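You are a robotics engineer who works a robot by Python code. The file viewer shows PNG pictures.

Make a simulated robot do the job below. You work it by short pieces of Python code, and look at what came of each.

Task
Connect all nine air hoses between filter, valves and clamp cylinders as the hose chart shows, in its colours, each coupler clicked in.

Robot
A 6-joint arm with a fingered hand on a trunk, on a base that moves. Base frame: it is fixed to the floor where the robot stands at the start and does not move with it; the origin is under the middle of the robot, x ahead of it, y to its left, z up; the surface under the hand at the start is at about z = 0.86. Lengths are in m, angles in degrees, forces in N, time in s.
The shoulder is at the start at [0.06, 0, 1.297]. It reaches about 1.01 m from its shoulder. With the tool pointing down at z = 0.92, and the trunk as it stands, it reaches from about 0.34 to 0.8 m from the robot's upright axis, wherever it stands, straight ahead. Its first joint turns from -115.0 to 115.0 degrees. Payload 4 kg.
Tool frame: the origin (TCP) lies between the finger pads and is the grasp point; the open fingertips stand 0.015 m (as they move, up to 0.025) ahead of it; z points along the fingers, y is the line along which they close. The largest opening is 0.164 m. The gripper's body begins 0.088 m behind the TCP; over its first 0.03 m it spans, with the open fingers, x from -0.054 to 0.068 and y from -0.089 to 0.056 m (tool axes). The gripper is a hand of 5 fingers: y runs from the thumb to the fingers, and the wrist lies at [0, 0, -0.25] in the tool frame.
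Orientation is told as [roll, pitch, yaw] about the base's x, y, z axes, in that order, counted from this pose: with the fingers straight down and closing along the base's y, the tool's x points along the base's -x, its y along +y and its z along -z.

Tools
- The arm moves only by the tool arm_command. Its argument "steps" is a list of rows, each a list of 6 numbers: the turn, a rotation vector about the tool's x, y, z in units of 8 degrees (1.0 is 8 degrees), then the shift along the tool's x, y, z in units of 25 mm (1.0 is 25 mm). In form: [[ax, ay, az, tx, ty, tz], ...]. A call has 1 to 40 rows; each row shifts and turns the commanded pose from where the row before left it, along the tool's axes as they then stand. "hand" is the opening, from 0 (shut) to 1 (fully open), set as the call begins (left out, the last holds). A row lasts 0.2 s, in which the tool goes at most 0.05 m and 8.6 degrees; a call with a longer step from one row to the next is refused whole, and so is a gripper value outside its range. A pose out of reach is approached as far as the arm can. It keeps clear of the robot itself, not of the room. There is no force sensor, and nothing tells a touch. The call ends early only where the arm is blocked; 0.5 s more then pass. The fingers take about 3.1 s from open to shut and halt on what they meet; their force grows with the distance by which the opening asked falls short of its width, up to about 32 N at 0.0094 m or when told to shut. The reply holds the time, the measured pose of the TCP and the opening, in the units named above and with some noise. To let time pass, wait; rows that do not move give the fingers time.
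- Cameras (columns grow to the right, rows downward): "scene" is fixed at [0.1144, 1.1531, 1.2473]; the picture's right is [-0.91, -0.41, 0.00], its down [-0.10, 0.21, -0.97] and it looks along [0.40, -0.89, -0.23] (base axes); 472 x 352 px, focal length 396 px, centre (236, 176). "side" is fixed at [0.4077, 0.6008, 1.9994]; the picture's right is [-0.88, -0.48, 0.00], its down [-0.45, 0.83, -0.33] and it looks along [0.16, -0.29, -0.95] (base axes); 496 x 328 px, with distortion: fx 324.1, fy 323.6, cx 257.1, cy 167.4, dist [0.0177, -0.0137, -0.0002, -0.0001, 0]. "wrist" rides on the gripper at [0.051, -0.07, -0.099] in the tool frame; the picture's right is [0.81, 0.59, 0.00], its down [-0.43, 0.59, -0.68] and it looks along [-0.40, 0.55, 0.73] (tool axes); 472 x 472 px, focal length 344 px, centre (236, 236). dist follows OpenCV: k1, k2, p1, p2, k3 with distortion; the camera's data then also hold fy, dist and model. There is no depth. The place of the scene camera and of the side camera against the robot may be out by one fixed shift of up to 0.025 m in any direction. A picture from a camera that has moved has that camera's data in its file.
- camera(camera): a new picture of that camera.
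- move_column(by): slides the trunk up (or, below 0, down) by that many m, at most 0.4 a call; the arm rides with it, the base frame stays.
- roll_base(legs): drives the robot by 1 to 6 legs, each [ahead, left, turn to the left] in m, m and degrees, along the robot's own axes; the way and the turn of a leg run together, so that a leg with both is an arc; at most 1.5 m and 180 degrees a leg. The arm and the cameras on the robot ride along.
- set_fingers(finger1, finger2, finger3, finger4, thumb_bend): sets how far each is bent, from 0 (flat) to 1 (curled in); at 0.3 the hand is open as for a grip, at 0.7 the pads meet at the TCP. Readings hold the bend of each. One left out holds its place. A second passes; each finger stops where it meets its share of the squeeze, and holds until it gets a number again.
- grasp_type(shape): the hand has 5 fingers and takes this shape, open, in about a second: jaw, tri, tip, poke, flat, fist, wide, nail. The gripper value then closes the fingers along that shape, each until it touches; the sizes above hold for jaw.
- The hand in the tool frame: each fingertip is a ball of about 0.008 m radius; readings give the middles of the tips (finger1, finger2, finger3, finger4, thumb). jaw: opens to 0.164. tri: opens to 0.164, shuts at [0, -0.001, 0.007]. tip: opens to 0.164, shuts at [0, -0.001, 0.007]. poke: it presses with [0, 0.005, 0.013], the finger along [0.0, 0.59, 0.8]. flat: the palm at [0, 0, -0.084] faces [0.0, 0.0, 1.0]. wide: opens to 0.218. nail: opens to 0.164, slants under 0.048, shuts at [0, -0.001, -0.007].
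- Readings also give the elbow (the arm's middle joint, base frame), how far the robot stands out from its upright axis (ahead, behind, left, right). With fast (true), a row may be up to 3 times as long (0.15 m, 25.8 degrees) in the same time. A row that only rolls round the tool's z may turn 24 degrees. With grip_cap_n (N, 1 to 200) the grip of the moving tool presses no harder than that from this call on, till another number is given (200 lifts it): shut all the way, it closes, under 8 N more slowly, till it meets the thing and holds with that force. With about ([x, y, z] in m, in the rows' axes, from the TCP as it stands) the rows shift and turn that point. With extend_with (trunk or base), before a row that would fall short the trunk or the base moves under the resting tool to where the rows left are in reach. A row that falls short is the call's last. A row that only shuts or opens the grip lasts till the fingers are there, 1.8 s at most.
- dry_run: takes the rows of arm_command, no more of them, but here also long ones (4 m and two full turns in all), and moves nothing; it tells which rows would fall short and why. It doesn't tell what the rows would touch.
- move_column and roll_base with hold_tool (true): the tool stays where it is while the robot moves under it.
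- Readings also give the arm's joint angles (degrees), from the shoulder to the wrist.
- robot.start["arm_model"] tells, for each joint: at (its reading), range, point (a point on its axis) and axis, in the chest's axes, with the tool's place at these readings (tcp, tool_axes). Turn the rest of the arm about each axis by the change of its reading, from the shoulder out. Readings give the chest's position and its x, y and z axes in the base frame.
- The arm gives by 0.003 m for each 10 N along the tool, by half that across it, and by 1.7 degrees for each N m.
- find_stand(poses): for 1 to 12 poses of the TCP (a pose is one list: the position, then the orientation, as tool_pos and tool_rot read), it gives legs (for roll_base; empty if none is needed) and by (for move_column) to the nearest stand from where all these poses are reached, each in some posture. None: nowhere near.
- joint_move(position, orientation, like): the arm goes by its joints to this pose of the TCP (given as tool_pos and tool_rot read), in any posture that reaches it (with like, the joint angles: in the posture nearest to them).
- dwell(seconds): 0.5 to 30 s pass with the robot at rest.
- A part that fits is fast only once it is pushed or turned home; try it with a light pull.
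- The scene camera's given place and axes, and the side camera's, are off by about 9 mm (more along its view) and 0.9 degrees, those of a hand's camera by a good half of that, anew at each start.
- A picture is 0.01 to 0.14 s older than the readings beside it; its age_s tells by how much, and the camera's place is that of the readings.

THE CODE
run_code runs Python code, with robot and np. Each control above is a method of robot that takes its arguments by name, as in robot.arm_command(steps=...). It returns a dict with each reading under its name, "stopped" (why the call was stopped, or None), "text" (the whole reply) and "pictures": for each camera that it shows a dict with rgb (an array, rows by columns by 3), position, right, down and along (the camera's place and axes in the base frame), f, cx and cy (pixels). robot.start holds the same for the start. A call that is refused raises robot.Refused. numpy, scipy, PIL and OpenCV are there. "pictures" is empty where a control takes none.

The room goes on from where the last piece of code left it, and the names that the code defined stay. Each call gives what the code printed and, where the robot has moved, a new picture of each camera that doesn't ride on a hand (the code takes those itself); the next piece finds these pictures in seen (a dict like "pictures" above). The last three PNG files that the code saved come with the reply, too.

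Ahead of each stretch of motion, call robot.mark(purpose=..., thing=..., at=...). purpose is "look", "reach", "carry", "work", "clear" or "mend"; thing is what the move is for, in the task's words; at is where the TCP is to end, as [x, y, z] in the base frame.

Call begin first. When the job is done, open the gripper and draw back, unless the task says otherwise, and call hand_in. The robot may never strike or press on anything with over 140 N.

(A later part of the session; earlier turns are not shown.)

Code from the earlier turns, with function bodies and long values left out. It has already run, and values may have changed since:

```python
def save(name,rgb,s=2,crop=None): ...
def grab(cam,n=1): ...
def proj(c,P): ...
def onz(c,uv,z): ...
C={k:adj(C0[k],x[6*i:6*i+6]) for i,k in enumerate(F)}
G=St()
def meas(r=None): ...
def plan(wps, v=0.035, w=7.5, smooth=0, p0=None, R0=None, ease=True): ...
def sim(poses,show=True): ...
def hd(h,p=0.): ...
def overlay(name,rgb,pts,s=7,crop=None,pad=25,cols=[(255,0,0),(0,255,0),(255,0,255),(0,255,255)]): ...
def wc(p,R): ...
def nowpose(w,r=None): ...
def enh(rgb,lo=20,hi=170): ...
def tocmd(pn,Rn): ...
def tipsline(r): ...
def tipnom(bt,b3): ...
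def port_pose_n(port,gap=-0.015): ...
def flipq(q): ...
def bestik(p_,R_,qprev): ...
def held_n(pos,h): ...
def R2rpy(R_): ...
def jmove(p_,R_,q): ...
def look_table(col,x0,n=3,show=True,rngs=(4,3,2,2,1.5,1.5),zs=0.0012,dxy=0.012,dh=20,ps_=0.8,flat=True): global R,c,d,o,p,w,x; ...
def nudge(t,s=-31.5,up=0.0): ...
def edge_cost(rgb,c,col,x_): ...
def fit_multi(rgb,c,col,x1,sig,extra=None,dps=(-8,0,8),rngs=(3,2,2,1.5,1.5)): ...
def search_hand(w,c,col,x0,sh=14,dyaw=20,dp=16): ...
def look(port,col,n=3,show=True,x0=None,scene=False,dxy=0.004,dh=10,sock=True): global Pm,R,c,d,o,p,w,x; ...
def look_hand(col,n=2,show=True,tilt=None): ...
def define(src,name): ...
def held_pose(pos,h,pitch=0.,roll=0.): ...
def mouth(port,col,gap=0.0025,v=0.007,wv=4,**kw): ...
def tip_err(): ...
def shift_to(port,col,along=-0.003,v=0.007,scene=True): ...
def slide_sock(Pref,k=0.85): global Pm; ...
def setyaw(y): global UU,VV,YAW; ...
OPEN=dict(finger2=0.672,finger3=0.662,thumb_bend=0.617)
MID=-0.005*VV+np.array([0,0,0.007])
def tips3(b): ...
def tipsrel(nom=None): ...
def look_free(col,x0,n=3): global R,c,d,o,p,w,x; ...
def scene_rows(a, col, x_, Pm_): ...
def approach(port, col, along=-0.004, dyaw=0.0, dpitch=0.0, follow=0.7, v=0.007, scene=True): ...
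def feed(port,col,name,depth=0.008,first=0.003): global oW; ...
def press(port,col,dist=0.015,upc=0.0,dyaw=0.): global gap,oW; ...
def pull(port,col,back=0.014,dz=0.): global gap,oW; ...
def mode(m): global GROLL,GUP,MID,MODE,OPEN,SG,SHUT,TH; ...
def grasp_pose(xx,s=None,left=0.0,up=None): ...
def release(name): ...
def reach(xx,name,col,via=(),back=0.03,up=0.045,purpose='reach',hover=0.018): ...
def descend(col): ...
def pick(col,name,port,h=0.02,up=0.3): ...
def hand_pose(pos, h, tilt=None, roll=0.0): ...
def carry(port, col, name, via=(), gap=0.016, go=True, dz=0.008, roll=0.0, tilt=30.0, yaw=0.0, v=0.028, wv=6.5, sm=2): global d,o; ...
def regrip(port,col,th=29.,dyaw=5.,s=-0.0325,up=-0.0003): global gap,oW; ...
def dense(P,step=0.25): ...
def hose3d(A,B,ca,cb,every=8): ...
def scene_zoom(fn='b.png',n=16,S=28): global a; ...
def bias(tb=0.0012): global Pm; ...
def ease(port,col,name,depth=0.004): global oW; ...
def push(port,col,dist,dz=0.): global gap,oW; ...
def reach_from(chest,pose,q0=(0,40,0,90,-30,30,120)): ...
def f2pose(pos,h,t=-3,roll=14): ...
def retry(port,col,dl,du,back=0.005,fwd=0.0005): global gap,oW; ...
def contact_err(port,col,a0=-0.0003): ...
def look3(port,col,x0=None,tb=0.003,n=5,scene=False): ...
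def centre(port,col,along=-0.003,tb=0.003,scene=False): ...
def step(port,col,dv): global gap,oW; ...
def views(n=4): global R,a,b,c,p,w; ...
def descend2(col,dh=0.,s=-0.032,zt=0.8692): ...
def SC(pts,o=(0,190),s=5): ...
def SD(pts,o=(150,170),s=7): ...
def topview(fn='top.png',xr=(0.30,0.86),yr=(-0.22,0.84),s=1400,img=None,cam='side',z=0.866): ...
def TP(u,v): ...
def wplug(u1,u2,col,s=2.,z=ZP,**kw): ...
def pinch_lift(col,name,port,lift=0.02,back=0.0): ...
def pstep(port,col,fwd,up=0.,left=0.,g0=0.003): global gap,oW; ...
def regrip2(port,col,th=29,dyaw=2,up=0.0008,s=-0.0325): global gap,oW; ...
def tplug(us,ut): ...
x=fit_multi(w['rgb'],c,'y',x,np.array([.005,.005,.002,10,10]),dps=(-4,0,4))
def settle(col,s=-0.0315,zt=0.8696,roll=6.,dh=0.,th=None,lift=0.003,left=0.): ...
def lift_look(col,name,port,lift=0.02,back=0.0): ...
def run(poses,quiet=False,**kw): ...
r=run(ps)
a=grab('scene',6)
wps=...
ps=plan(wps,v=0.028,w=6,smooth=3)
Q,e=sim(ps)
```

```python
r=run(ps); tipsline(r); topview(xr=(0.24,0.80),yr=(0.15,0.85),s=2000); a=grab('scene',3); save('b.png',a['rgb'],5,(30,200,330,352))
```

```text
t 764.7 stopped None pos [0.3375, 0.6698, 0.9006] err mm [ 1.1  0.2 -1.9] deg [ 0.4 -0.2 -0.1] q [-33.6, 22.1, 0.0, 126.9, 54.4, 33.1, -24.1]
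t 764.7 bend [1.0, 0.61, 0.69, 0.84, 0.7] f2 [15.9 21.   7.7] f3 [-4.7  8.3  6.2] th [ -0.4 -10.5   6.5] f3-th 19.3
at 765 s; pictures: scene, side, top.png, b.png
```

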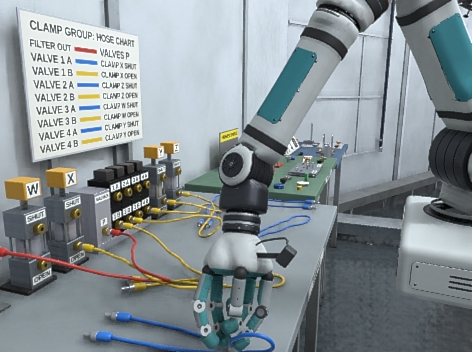

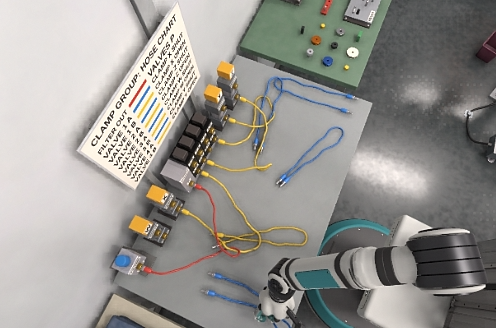

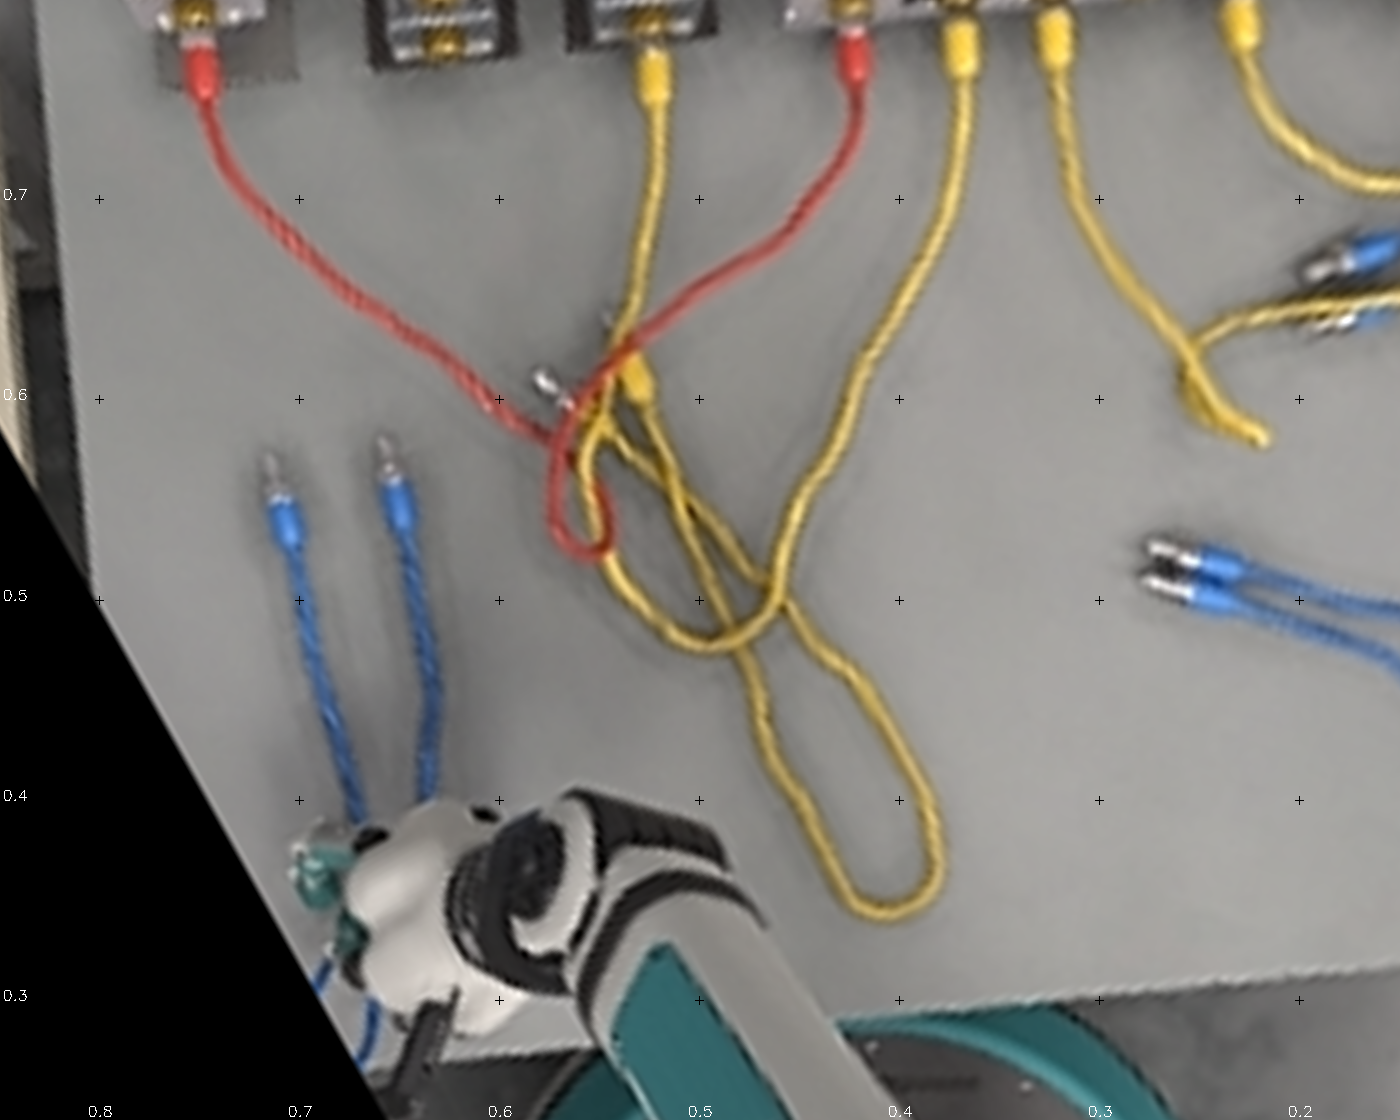

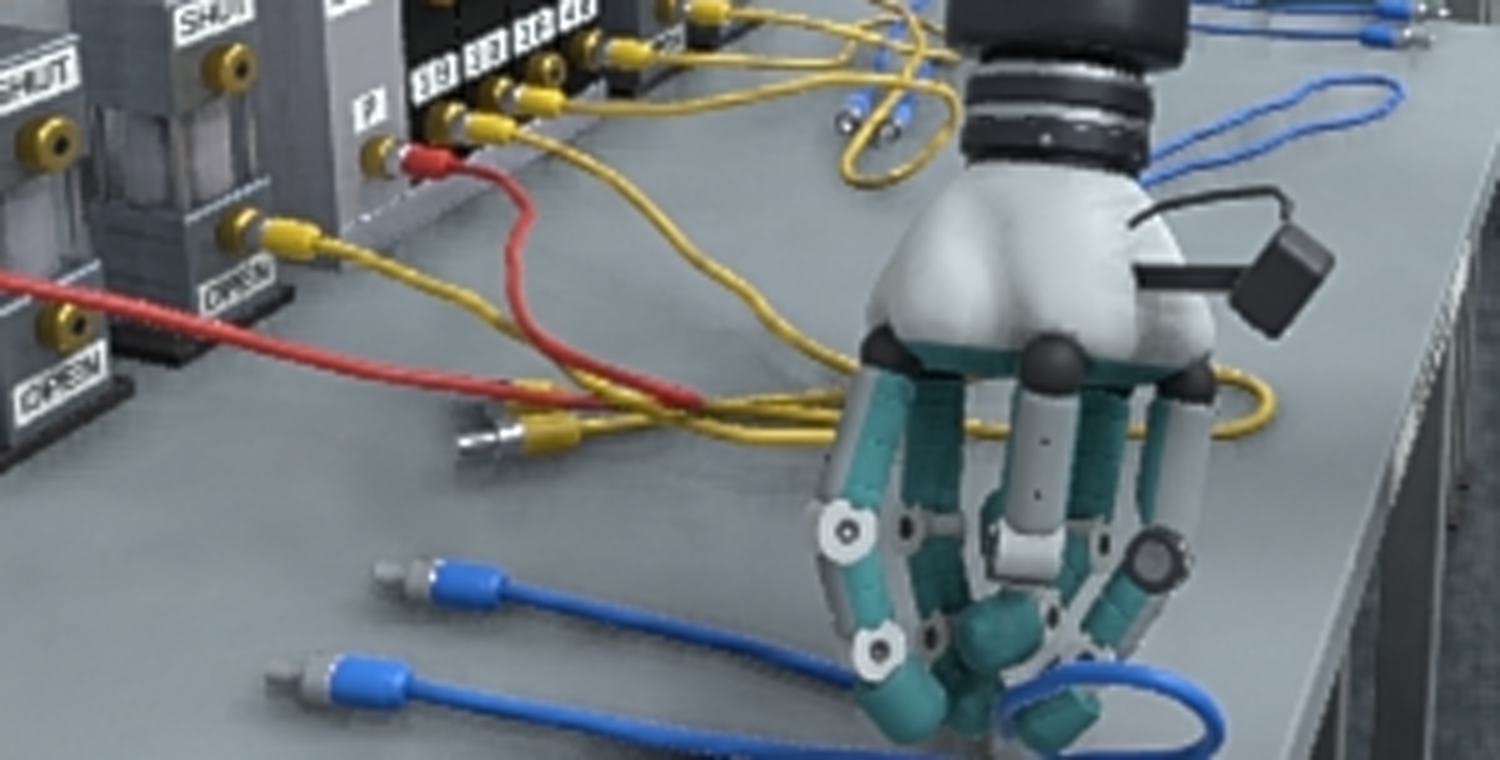

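```python
r=run(plan([(G.p+[0.006,0,-0.014],G.R)],v=0.008)); 
robot.mark(purpose='clear',thing='freed blue hose',at=[0.34,0.62,0.97])
r=robot.set_fingers(finger3=OPEN['finger3'],thumb_bend=OPEN['thumb_bend']); G.last=r
nameY='last yellow hose'
robot.mark(purpose='reach',thing=nameY,at=[0.345,0.405,0.878])
pv,Rv=hand_pose([0.346,0.405,0.892],98,26,5)
ps=plan([(G.p+[0,-0.004,0.035],G.R,0.015),hand_pose([0.345,0.60,0.96],88,27,6),(pv+[0,0.02,0.045],Rv),(pv,Rv,0.014)],v=0.035,smooth=1.5); Q,e=sim(ps)
r=run(ps); tipsline(r); w=grab('wrist',3); p,R=nowpose(w); c=wc(p,R); save('a.png',enh(w['rgb'],5,200),2); topview(xr=(0.24,0.80),yr=(0.15,0.85),s=2000)
```

```text
t 765.7 stopped None pos [0.3446, 0.6698, 0.8866] err mm [ 2.2  0.2 -1.9] deg [ 0.4 -0.2 -0.2] q [-33.2, 24.8, 0.0, 125.8, 56.1, 32.4, -26.6]
rows 15 min [-34.   8.   0. 126.  34.  33. -59.] max [  4.  24.   0. 136.  54.  48. -20.] end [  4.  16.   0. 136.  36.  44. -59.] err 0.0 maxstep 5.5
t 770.5 stopped None pos [0.3486, 0.4054, 0.8981] err mm [ 1.8  0.6 -1.5] deg [ 0.2 -0.2 -0. ] q [4.5, 16.7, 0.0, 136.1, 36.7, 44.1, -59.7]
t 770.5 bend [1.0, 0.61, 0.66, 0.84, 0.66] f2 [15.9 21.   7.7] f3 [-9.2 13.1  6.6] th [  0.6 -15.8   5.7] f3-th 30.5
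at 770 s; pictures: scene, side, a.png, top.png
```

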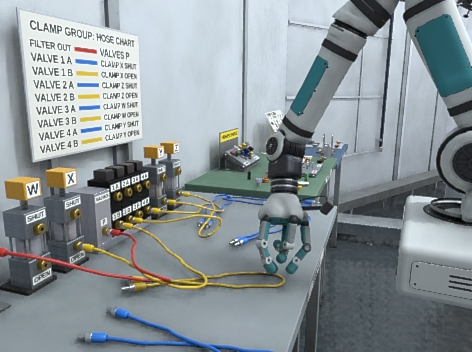

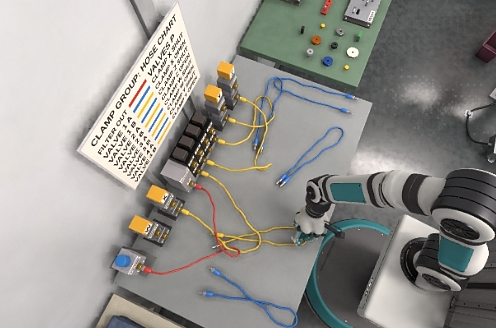

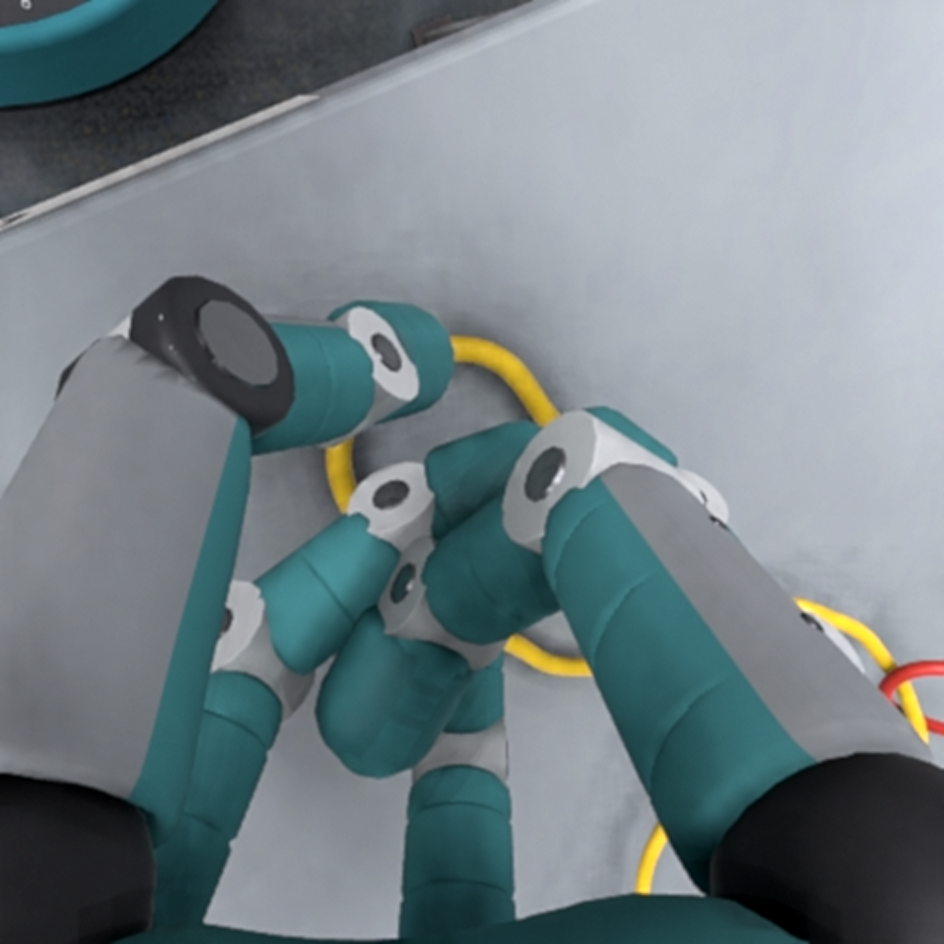

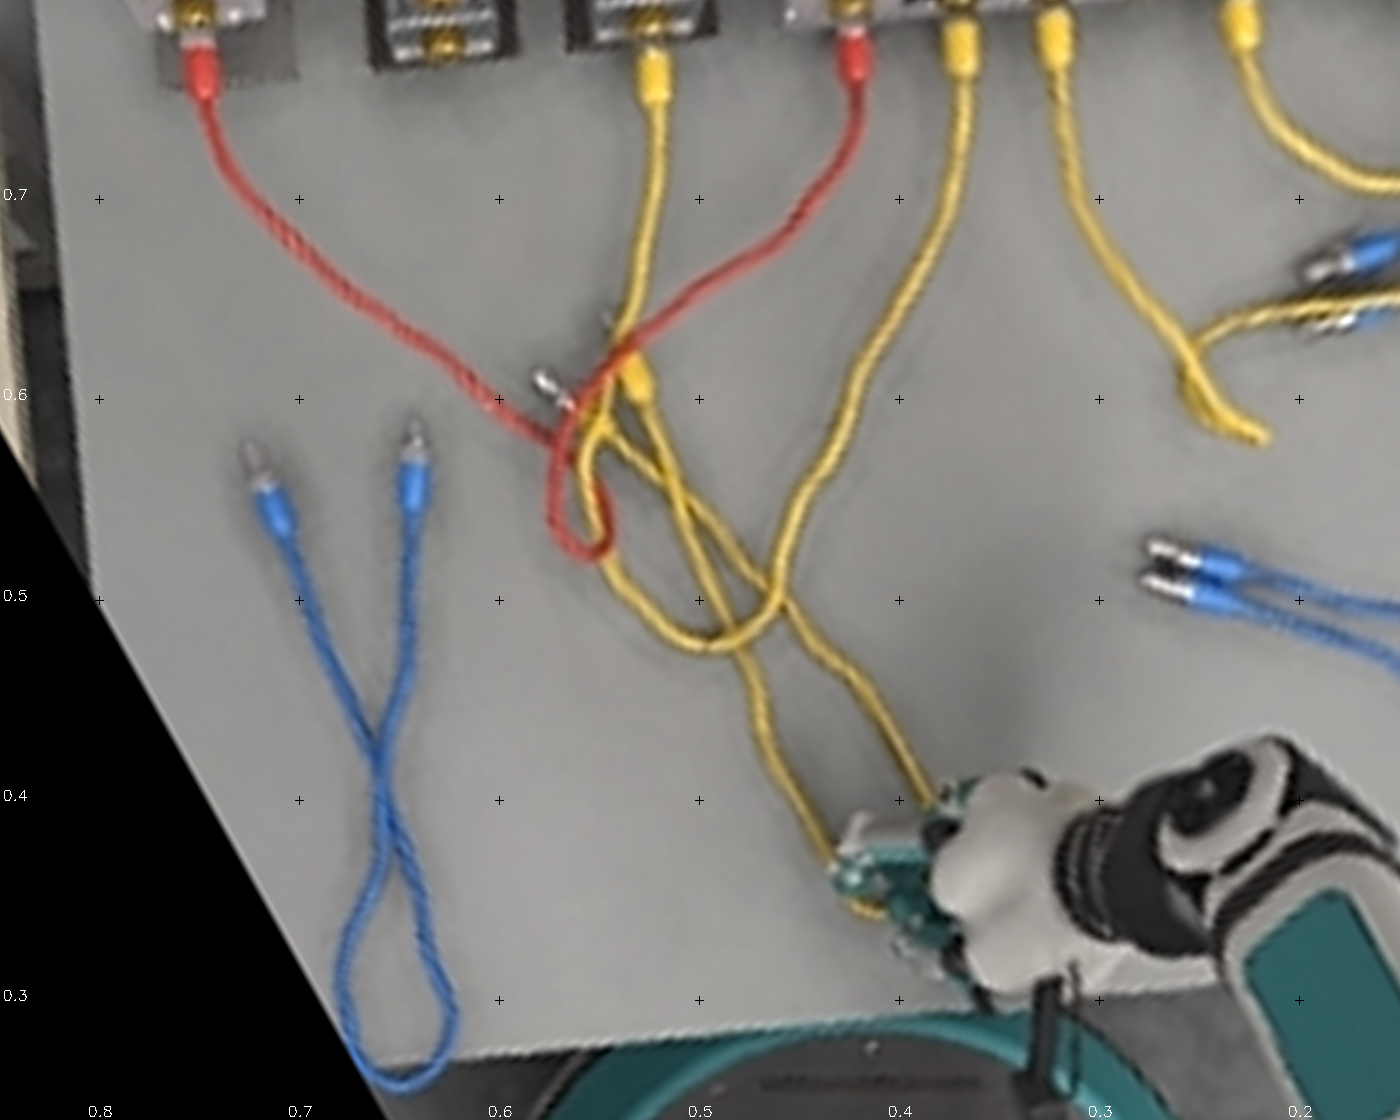

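```python
for u in [(460,346),(490,356),(520,380),(545,415),(338,460),(342,495)]:
    print(u,onz(c,np.array(u)/2,0.8642).round(4),onz(c,np.array(u)/2,0.870).round(4))
a=grab('scene',8)
A=np.array([(455,346),(490,356),(520,380),(545,415)])/2
overlay('b.png',a['rgb'],[proj(C['scene'],np.array([onz(c,u,0.8642) for u in A]+[onz(c,np.array([338,460])/2,0.8642)])),proj(C['scene'],np.array([onz(c,u,0.872) for u in A]))],s=14,crop=(230,250,310,300))
```

```text
(460, 346) [0.3447 0.4212 0.8642] [0.3422 0.4194 0.87  ]
(490, 356) [0.3499 0.4279 0.8642] [0.3472 0.4258 0.87  ]
(520, 380) [0.359  0.4342 0.8642] [0.3559 0.4319 0.87  ]
(545, 415) [0.3712 0.439  0.8642] [0.3676 0.4365 0.87  ]
(338, 460) [0.3603 0.3856 0.8642] [0.3571 0.3853 0.87  ]
(342, 495) [0.3696 0.3834 0.8642] [0.366  0.3832 0.87  ]
b.png crop (230, 250, 310, 300) s 14
at 770 s; pictures: b.png
```

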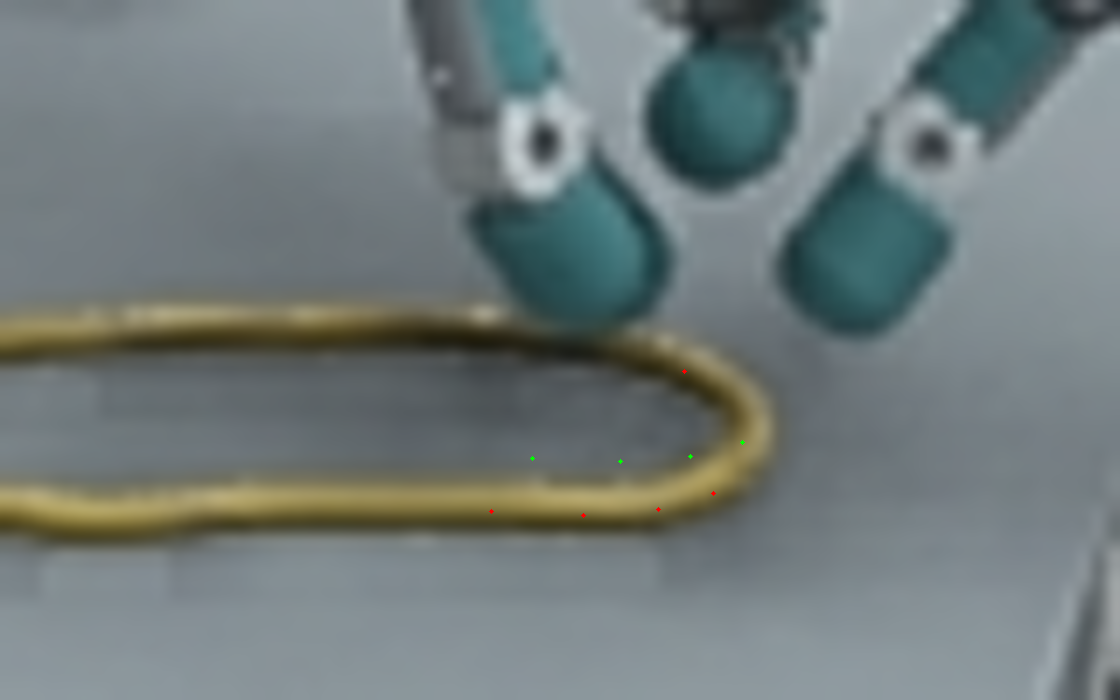

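```python
def HP(pos,h,t=26,ro=5): return tocmd(*hand_pose(pos,h,t,ro))
ps=plan([HP([0.345,0.407,0.8712],98)],v=0.007,smooth=0.6); 
robot.mark(purpose='work',thing=nameY,at=[0.34,0.19,0.878])
ps+=plan([HP([0.330,0.37,0.8712],95),HP([0.328,0.30,0.8712],88)],v=0.012,smooth=1,p0=ps[-1][0],R0=ps[-1][1])
r=run(ps); tipsline(r); print(meas()[0]+meas()[1]@MID); topview(xr=(0.24,0.80),yr=(0.15,0.85),s=2000); a=grab('scene',3); save('b.png',a['rgb'],7,(110,220,330,320))
```

```text
t 774.5 stopped None pos [0.3305, 0.3004, 0.8796] err mm [ 2.7  1.9 -0.9] deg [ 0.1 -0.1 -0.1] q [23.0, 18.9, 0.0, 137.6, 33.9, 43.0, -66.8]
t 774.5 bend [1.0, 0.61, 0.66, 0.84, 0.66] f2 [15.9 21.   7.7] f3 [-9.2 13.1  6.6] th [  0.6 -15.8   5.7] f3-th 30.5
[0.32969696 0.30069414 0.87199154]
at 775 s; pictures: scene, side, top.png, b.png
```

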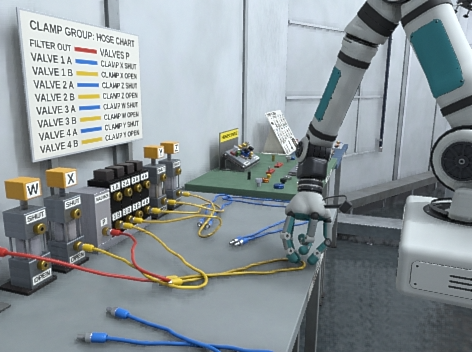

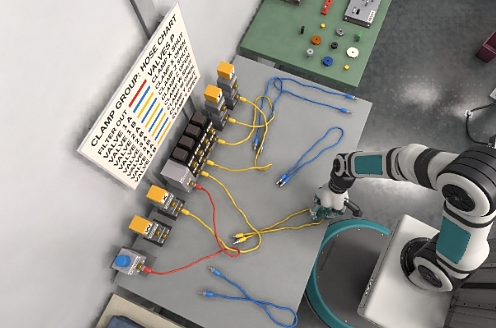

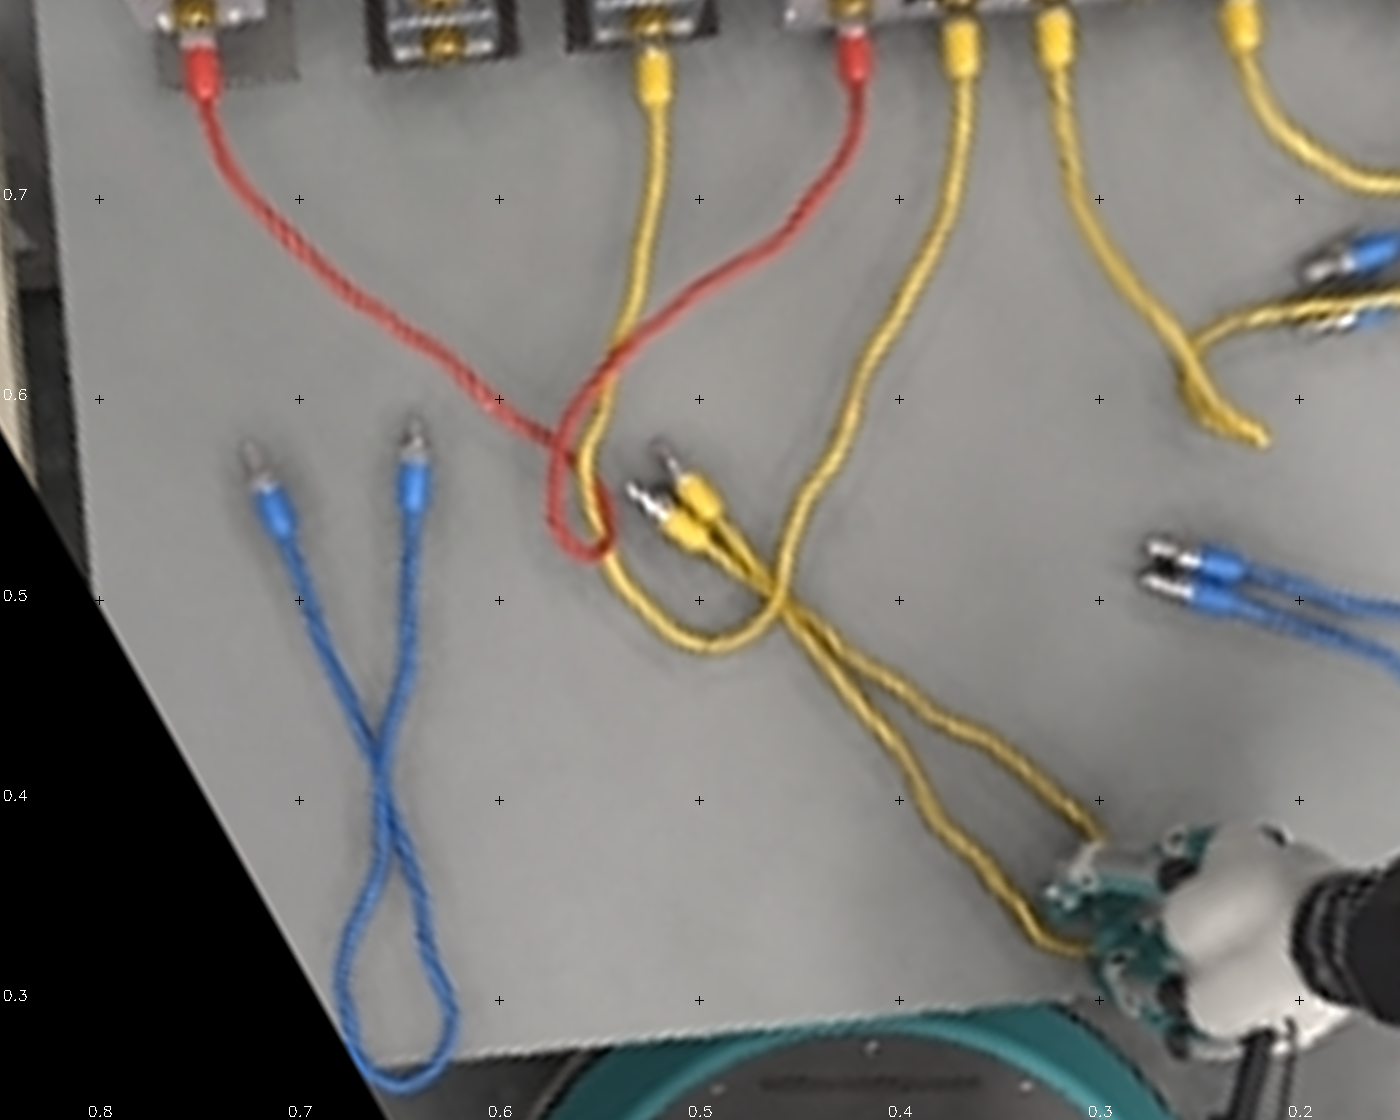

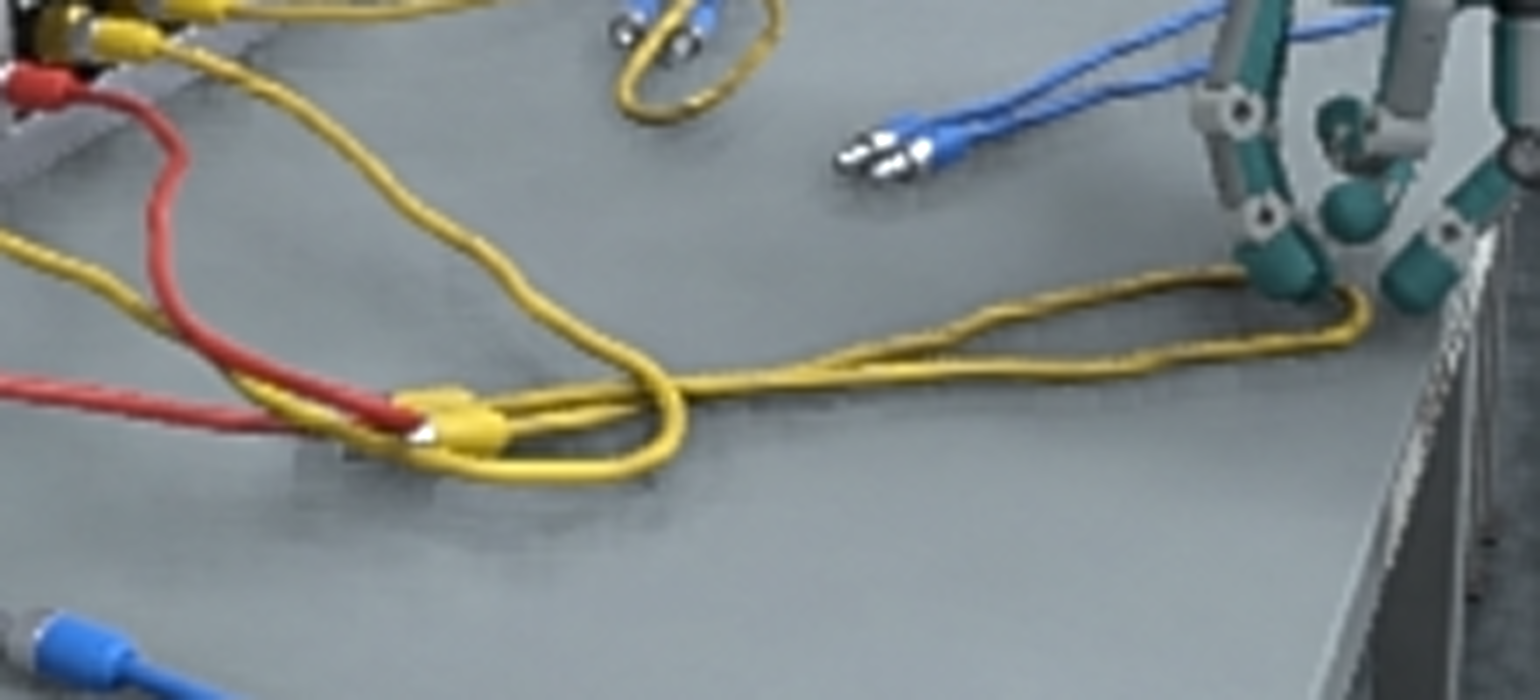

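```python
ps=plan([HP([0.335,0.23,0.8712],82),HP([0.345,0.16,0.8712],78)],v=0.014,smooth=1)
r=run(ps); tipsline(r); print(meas()[0]+meas()[1]@MID); topview(xr=(0.24,0.80),yr=(0.05,0.75),s=2000); a=grab('scene',6); save('b.png',a['rgb'],9,(160,225,330,310))
```

```text
t 778.8 stopped None pos [0.3259, 0.0545, 0.8676] err mm [0.1 2.4 6.2] deg [ 0.9 -0.8  0.6] q [54.1, 33.1, 0.0, 114.9, 25.0, 53.5, -68.3]
t 778.8 bend [1.0, 0.61, 0.73, 0.84, 0.67] f2 [14.  23.1  5.4] f3 [ 4.2 10.3  0. ] th [-0.6 -9.2 -0.9] f3-th 20.1
[0.3253276  0.05511737 0.85999006]
at 779 s; pictures: scene, side, top.png, b.png
```

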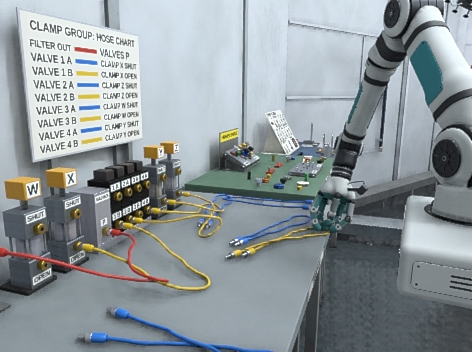

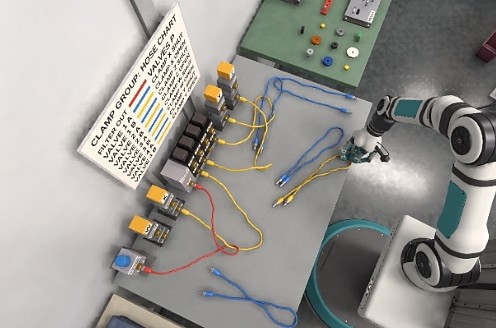

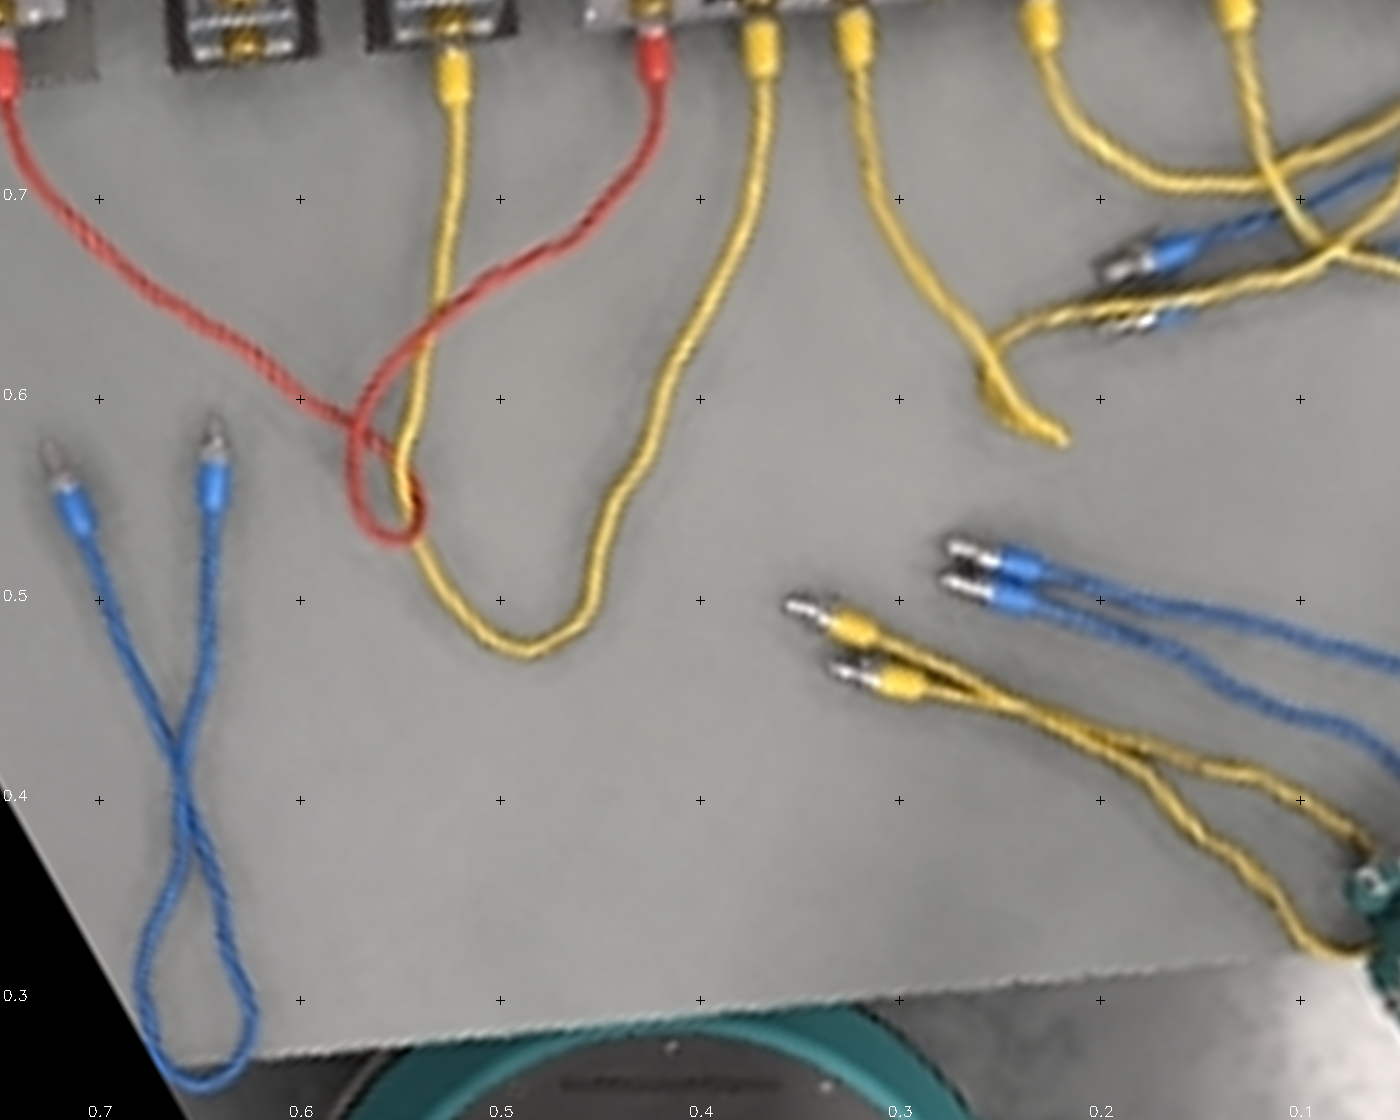

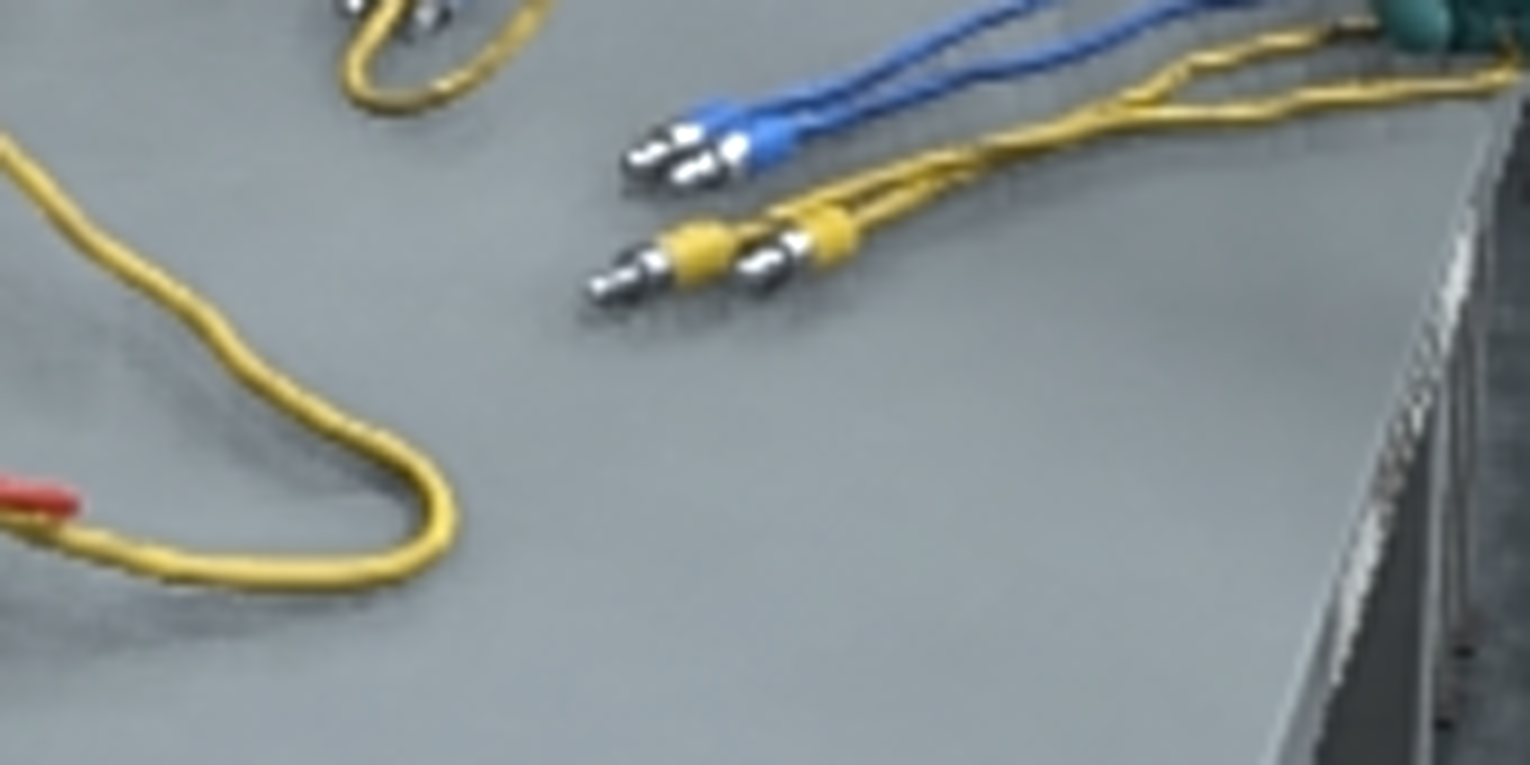

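```python
def tocmd(pn,Rn):
    pp,RR=(p,R) if np.linalg.norm(p-G.p)<0.009 else meas()
    off=pp-G.p
    if np.linalg.norm(off)>0.012: raise RuntimeError('offset too large')
    dR=RR@G.R.T
    return pn-off,dR.T@Rn
robot.mark(purpose='clear',thing=nameY,at=[0.34,0.08,0.93])
r=run(plan([(G.p+[0,0,0.014],G.R,0.008),(G.p+[0.003,0.004,0.04],G.R,0.012)],smooth=0.5)); 
r=robot.set_fingers(finger2=0.61,finger3=0.642,thumb_bend=0.645); G.last=r; tipsline(r)
topview(xr=(0.28,0.66),yr=(-0.02,0.48),s=2800)
```

```text
t 780.3 stopped None pos [0.3295, 0.0559, 0.8982] err mm [ 0.7 -0.2 -3.2] deg [ 0.1 -0.1  0.2] q [53.2, 28.4, 0.0, 115.8, 23.5, 56.0, -64.8]
t 781.3 bend [1.0, 0.61, 0.64, 0.84, 0.64] f2 [15.9 20.5  6.3] f3 [-12.1  15.7   6.2] th [  0.4 -20.4   5.8] f3-th 38.2
at 781 s; pictures: scene, side, top.png
```

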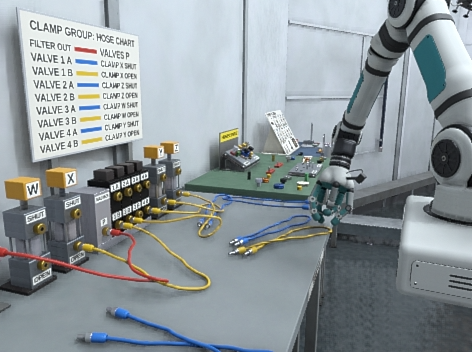

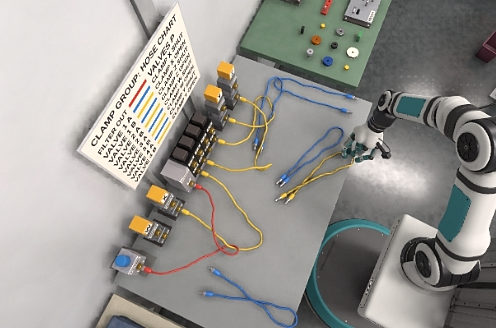

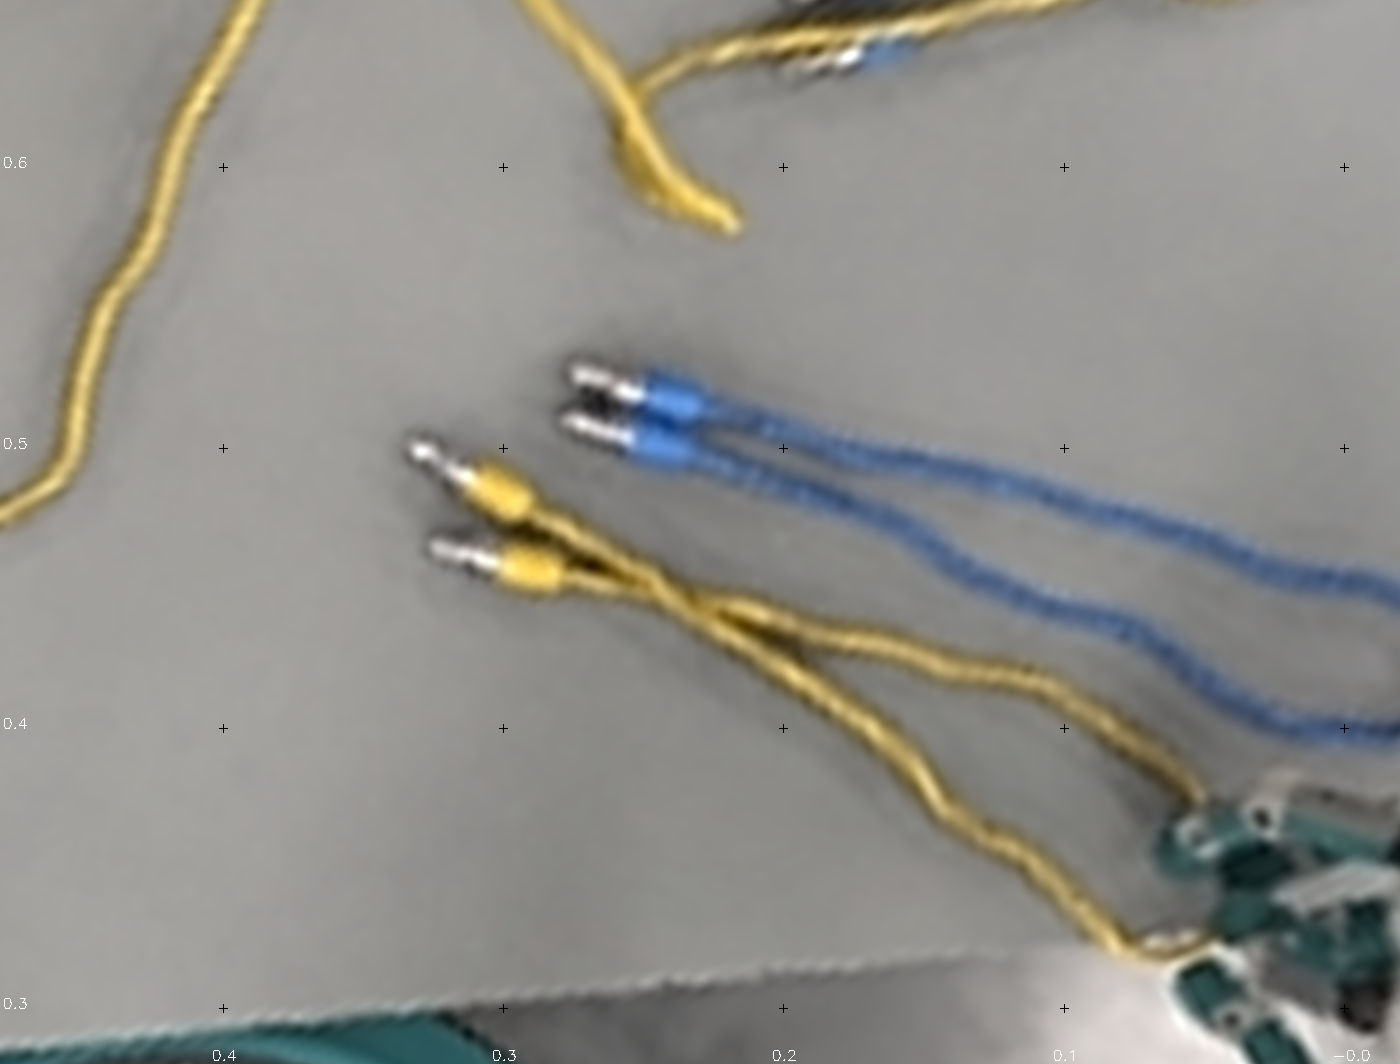

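```python
xx=tplug((502,493),(408,443)); print(xx)
name='yellow hose coupler for valve 3 B'
robot.mark(purpose='reach',thing=name,at=[float(xx[0]),float(xx[1]),0.878])
pv,Rv=hand_pose(xx[:3]-0.012*hd(xx[3])+[0,0,0.026],xx[3],26,3)
ps=plan([hand_pose([0.37,0.13,0.925],72,26,4),(pv+[-0.01,-0.02,0.022],Rv),(pv,Rv,0.014)],v=0.035,smooth=1.5); Q,e=sim(ps)
r=run(ps); tipsline(r); look_table('y',xx,dxy=0.006,dh=8,zs=0.002,ps_=4); print(x,tipsrel().round(1)); save('b.png',enh(w['rgb'],5,200),2.4)
```

```text
[ 0.48932912  0.31086732  0.8685479  61.99082329  0.        ]
rows 12 min [ 17.  20.   0. 117.  24.  40. -64.] max [ 52.  27.   0. 123.  43.  56. -41.] end [ 17.  24.   0. 122.  43.  40. -41.] err 0.0 maxstep 4.4
t 784.2 stopped None pos [0.4868, 0.2993, 0.8997] err mm [ 2.8 -0.5 -2.5] deg [-0.   0.   0.1] q [17.1, 24.8, 0.0, 121.7, 43.4, 39.8, -42.0]
t 784.2 bend [1.0, 0.61, 0.64, 0.84, 0.64] f2 [15.9 20.5  6.3] f3 [-12.1  15.7   6.2] th [  0.4 -20.4   5.8] f3-th 38.2
off [ 2.   0.5 -2. ] fit [0.4899 0.3137 0.8695] [61.2  1.6] {'s': (15, 0.05), 'f': (15, 0.04), 'h': (4, -0.0), 'c': (14, -0.06), 'n': (19, 0.15), 'e': (10, -0.24), 't': (7, 0.13)} sd [0.34 0.04 0.53 0.38 0.58]
a.png crop (90, 20, 400, 300) s 3
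[ 0.48987041  0.3137045   0.86947515 61.21582065  1.62447629] [[  9.6 -17.5  33.4]
 [-16.  -21.4  21.7]
 [-16.1  16.7  24.4]]
at 784 s; pictures: scene, side, a.png, b.png
```

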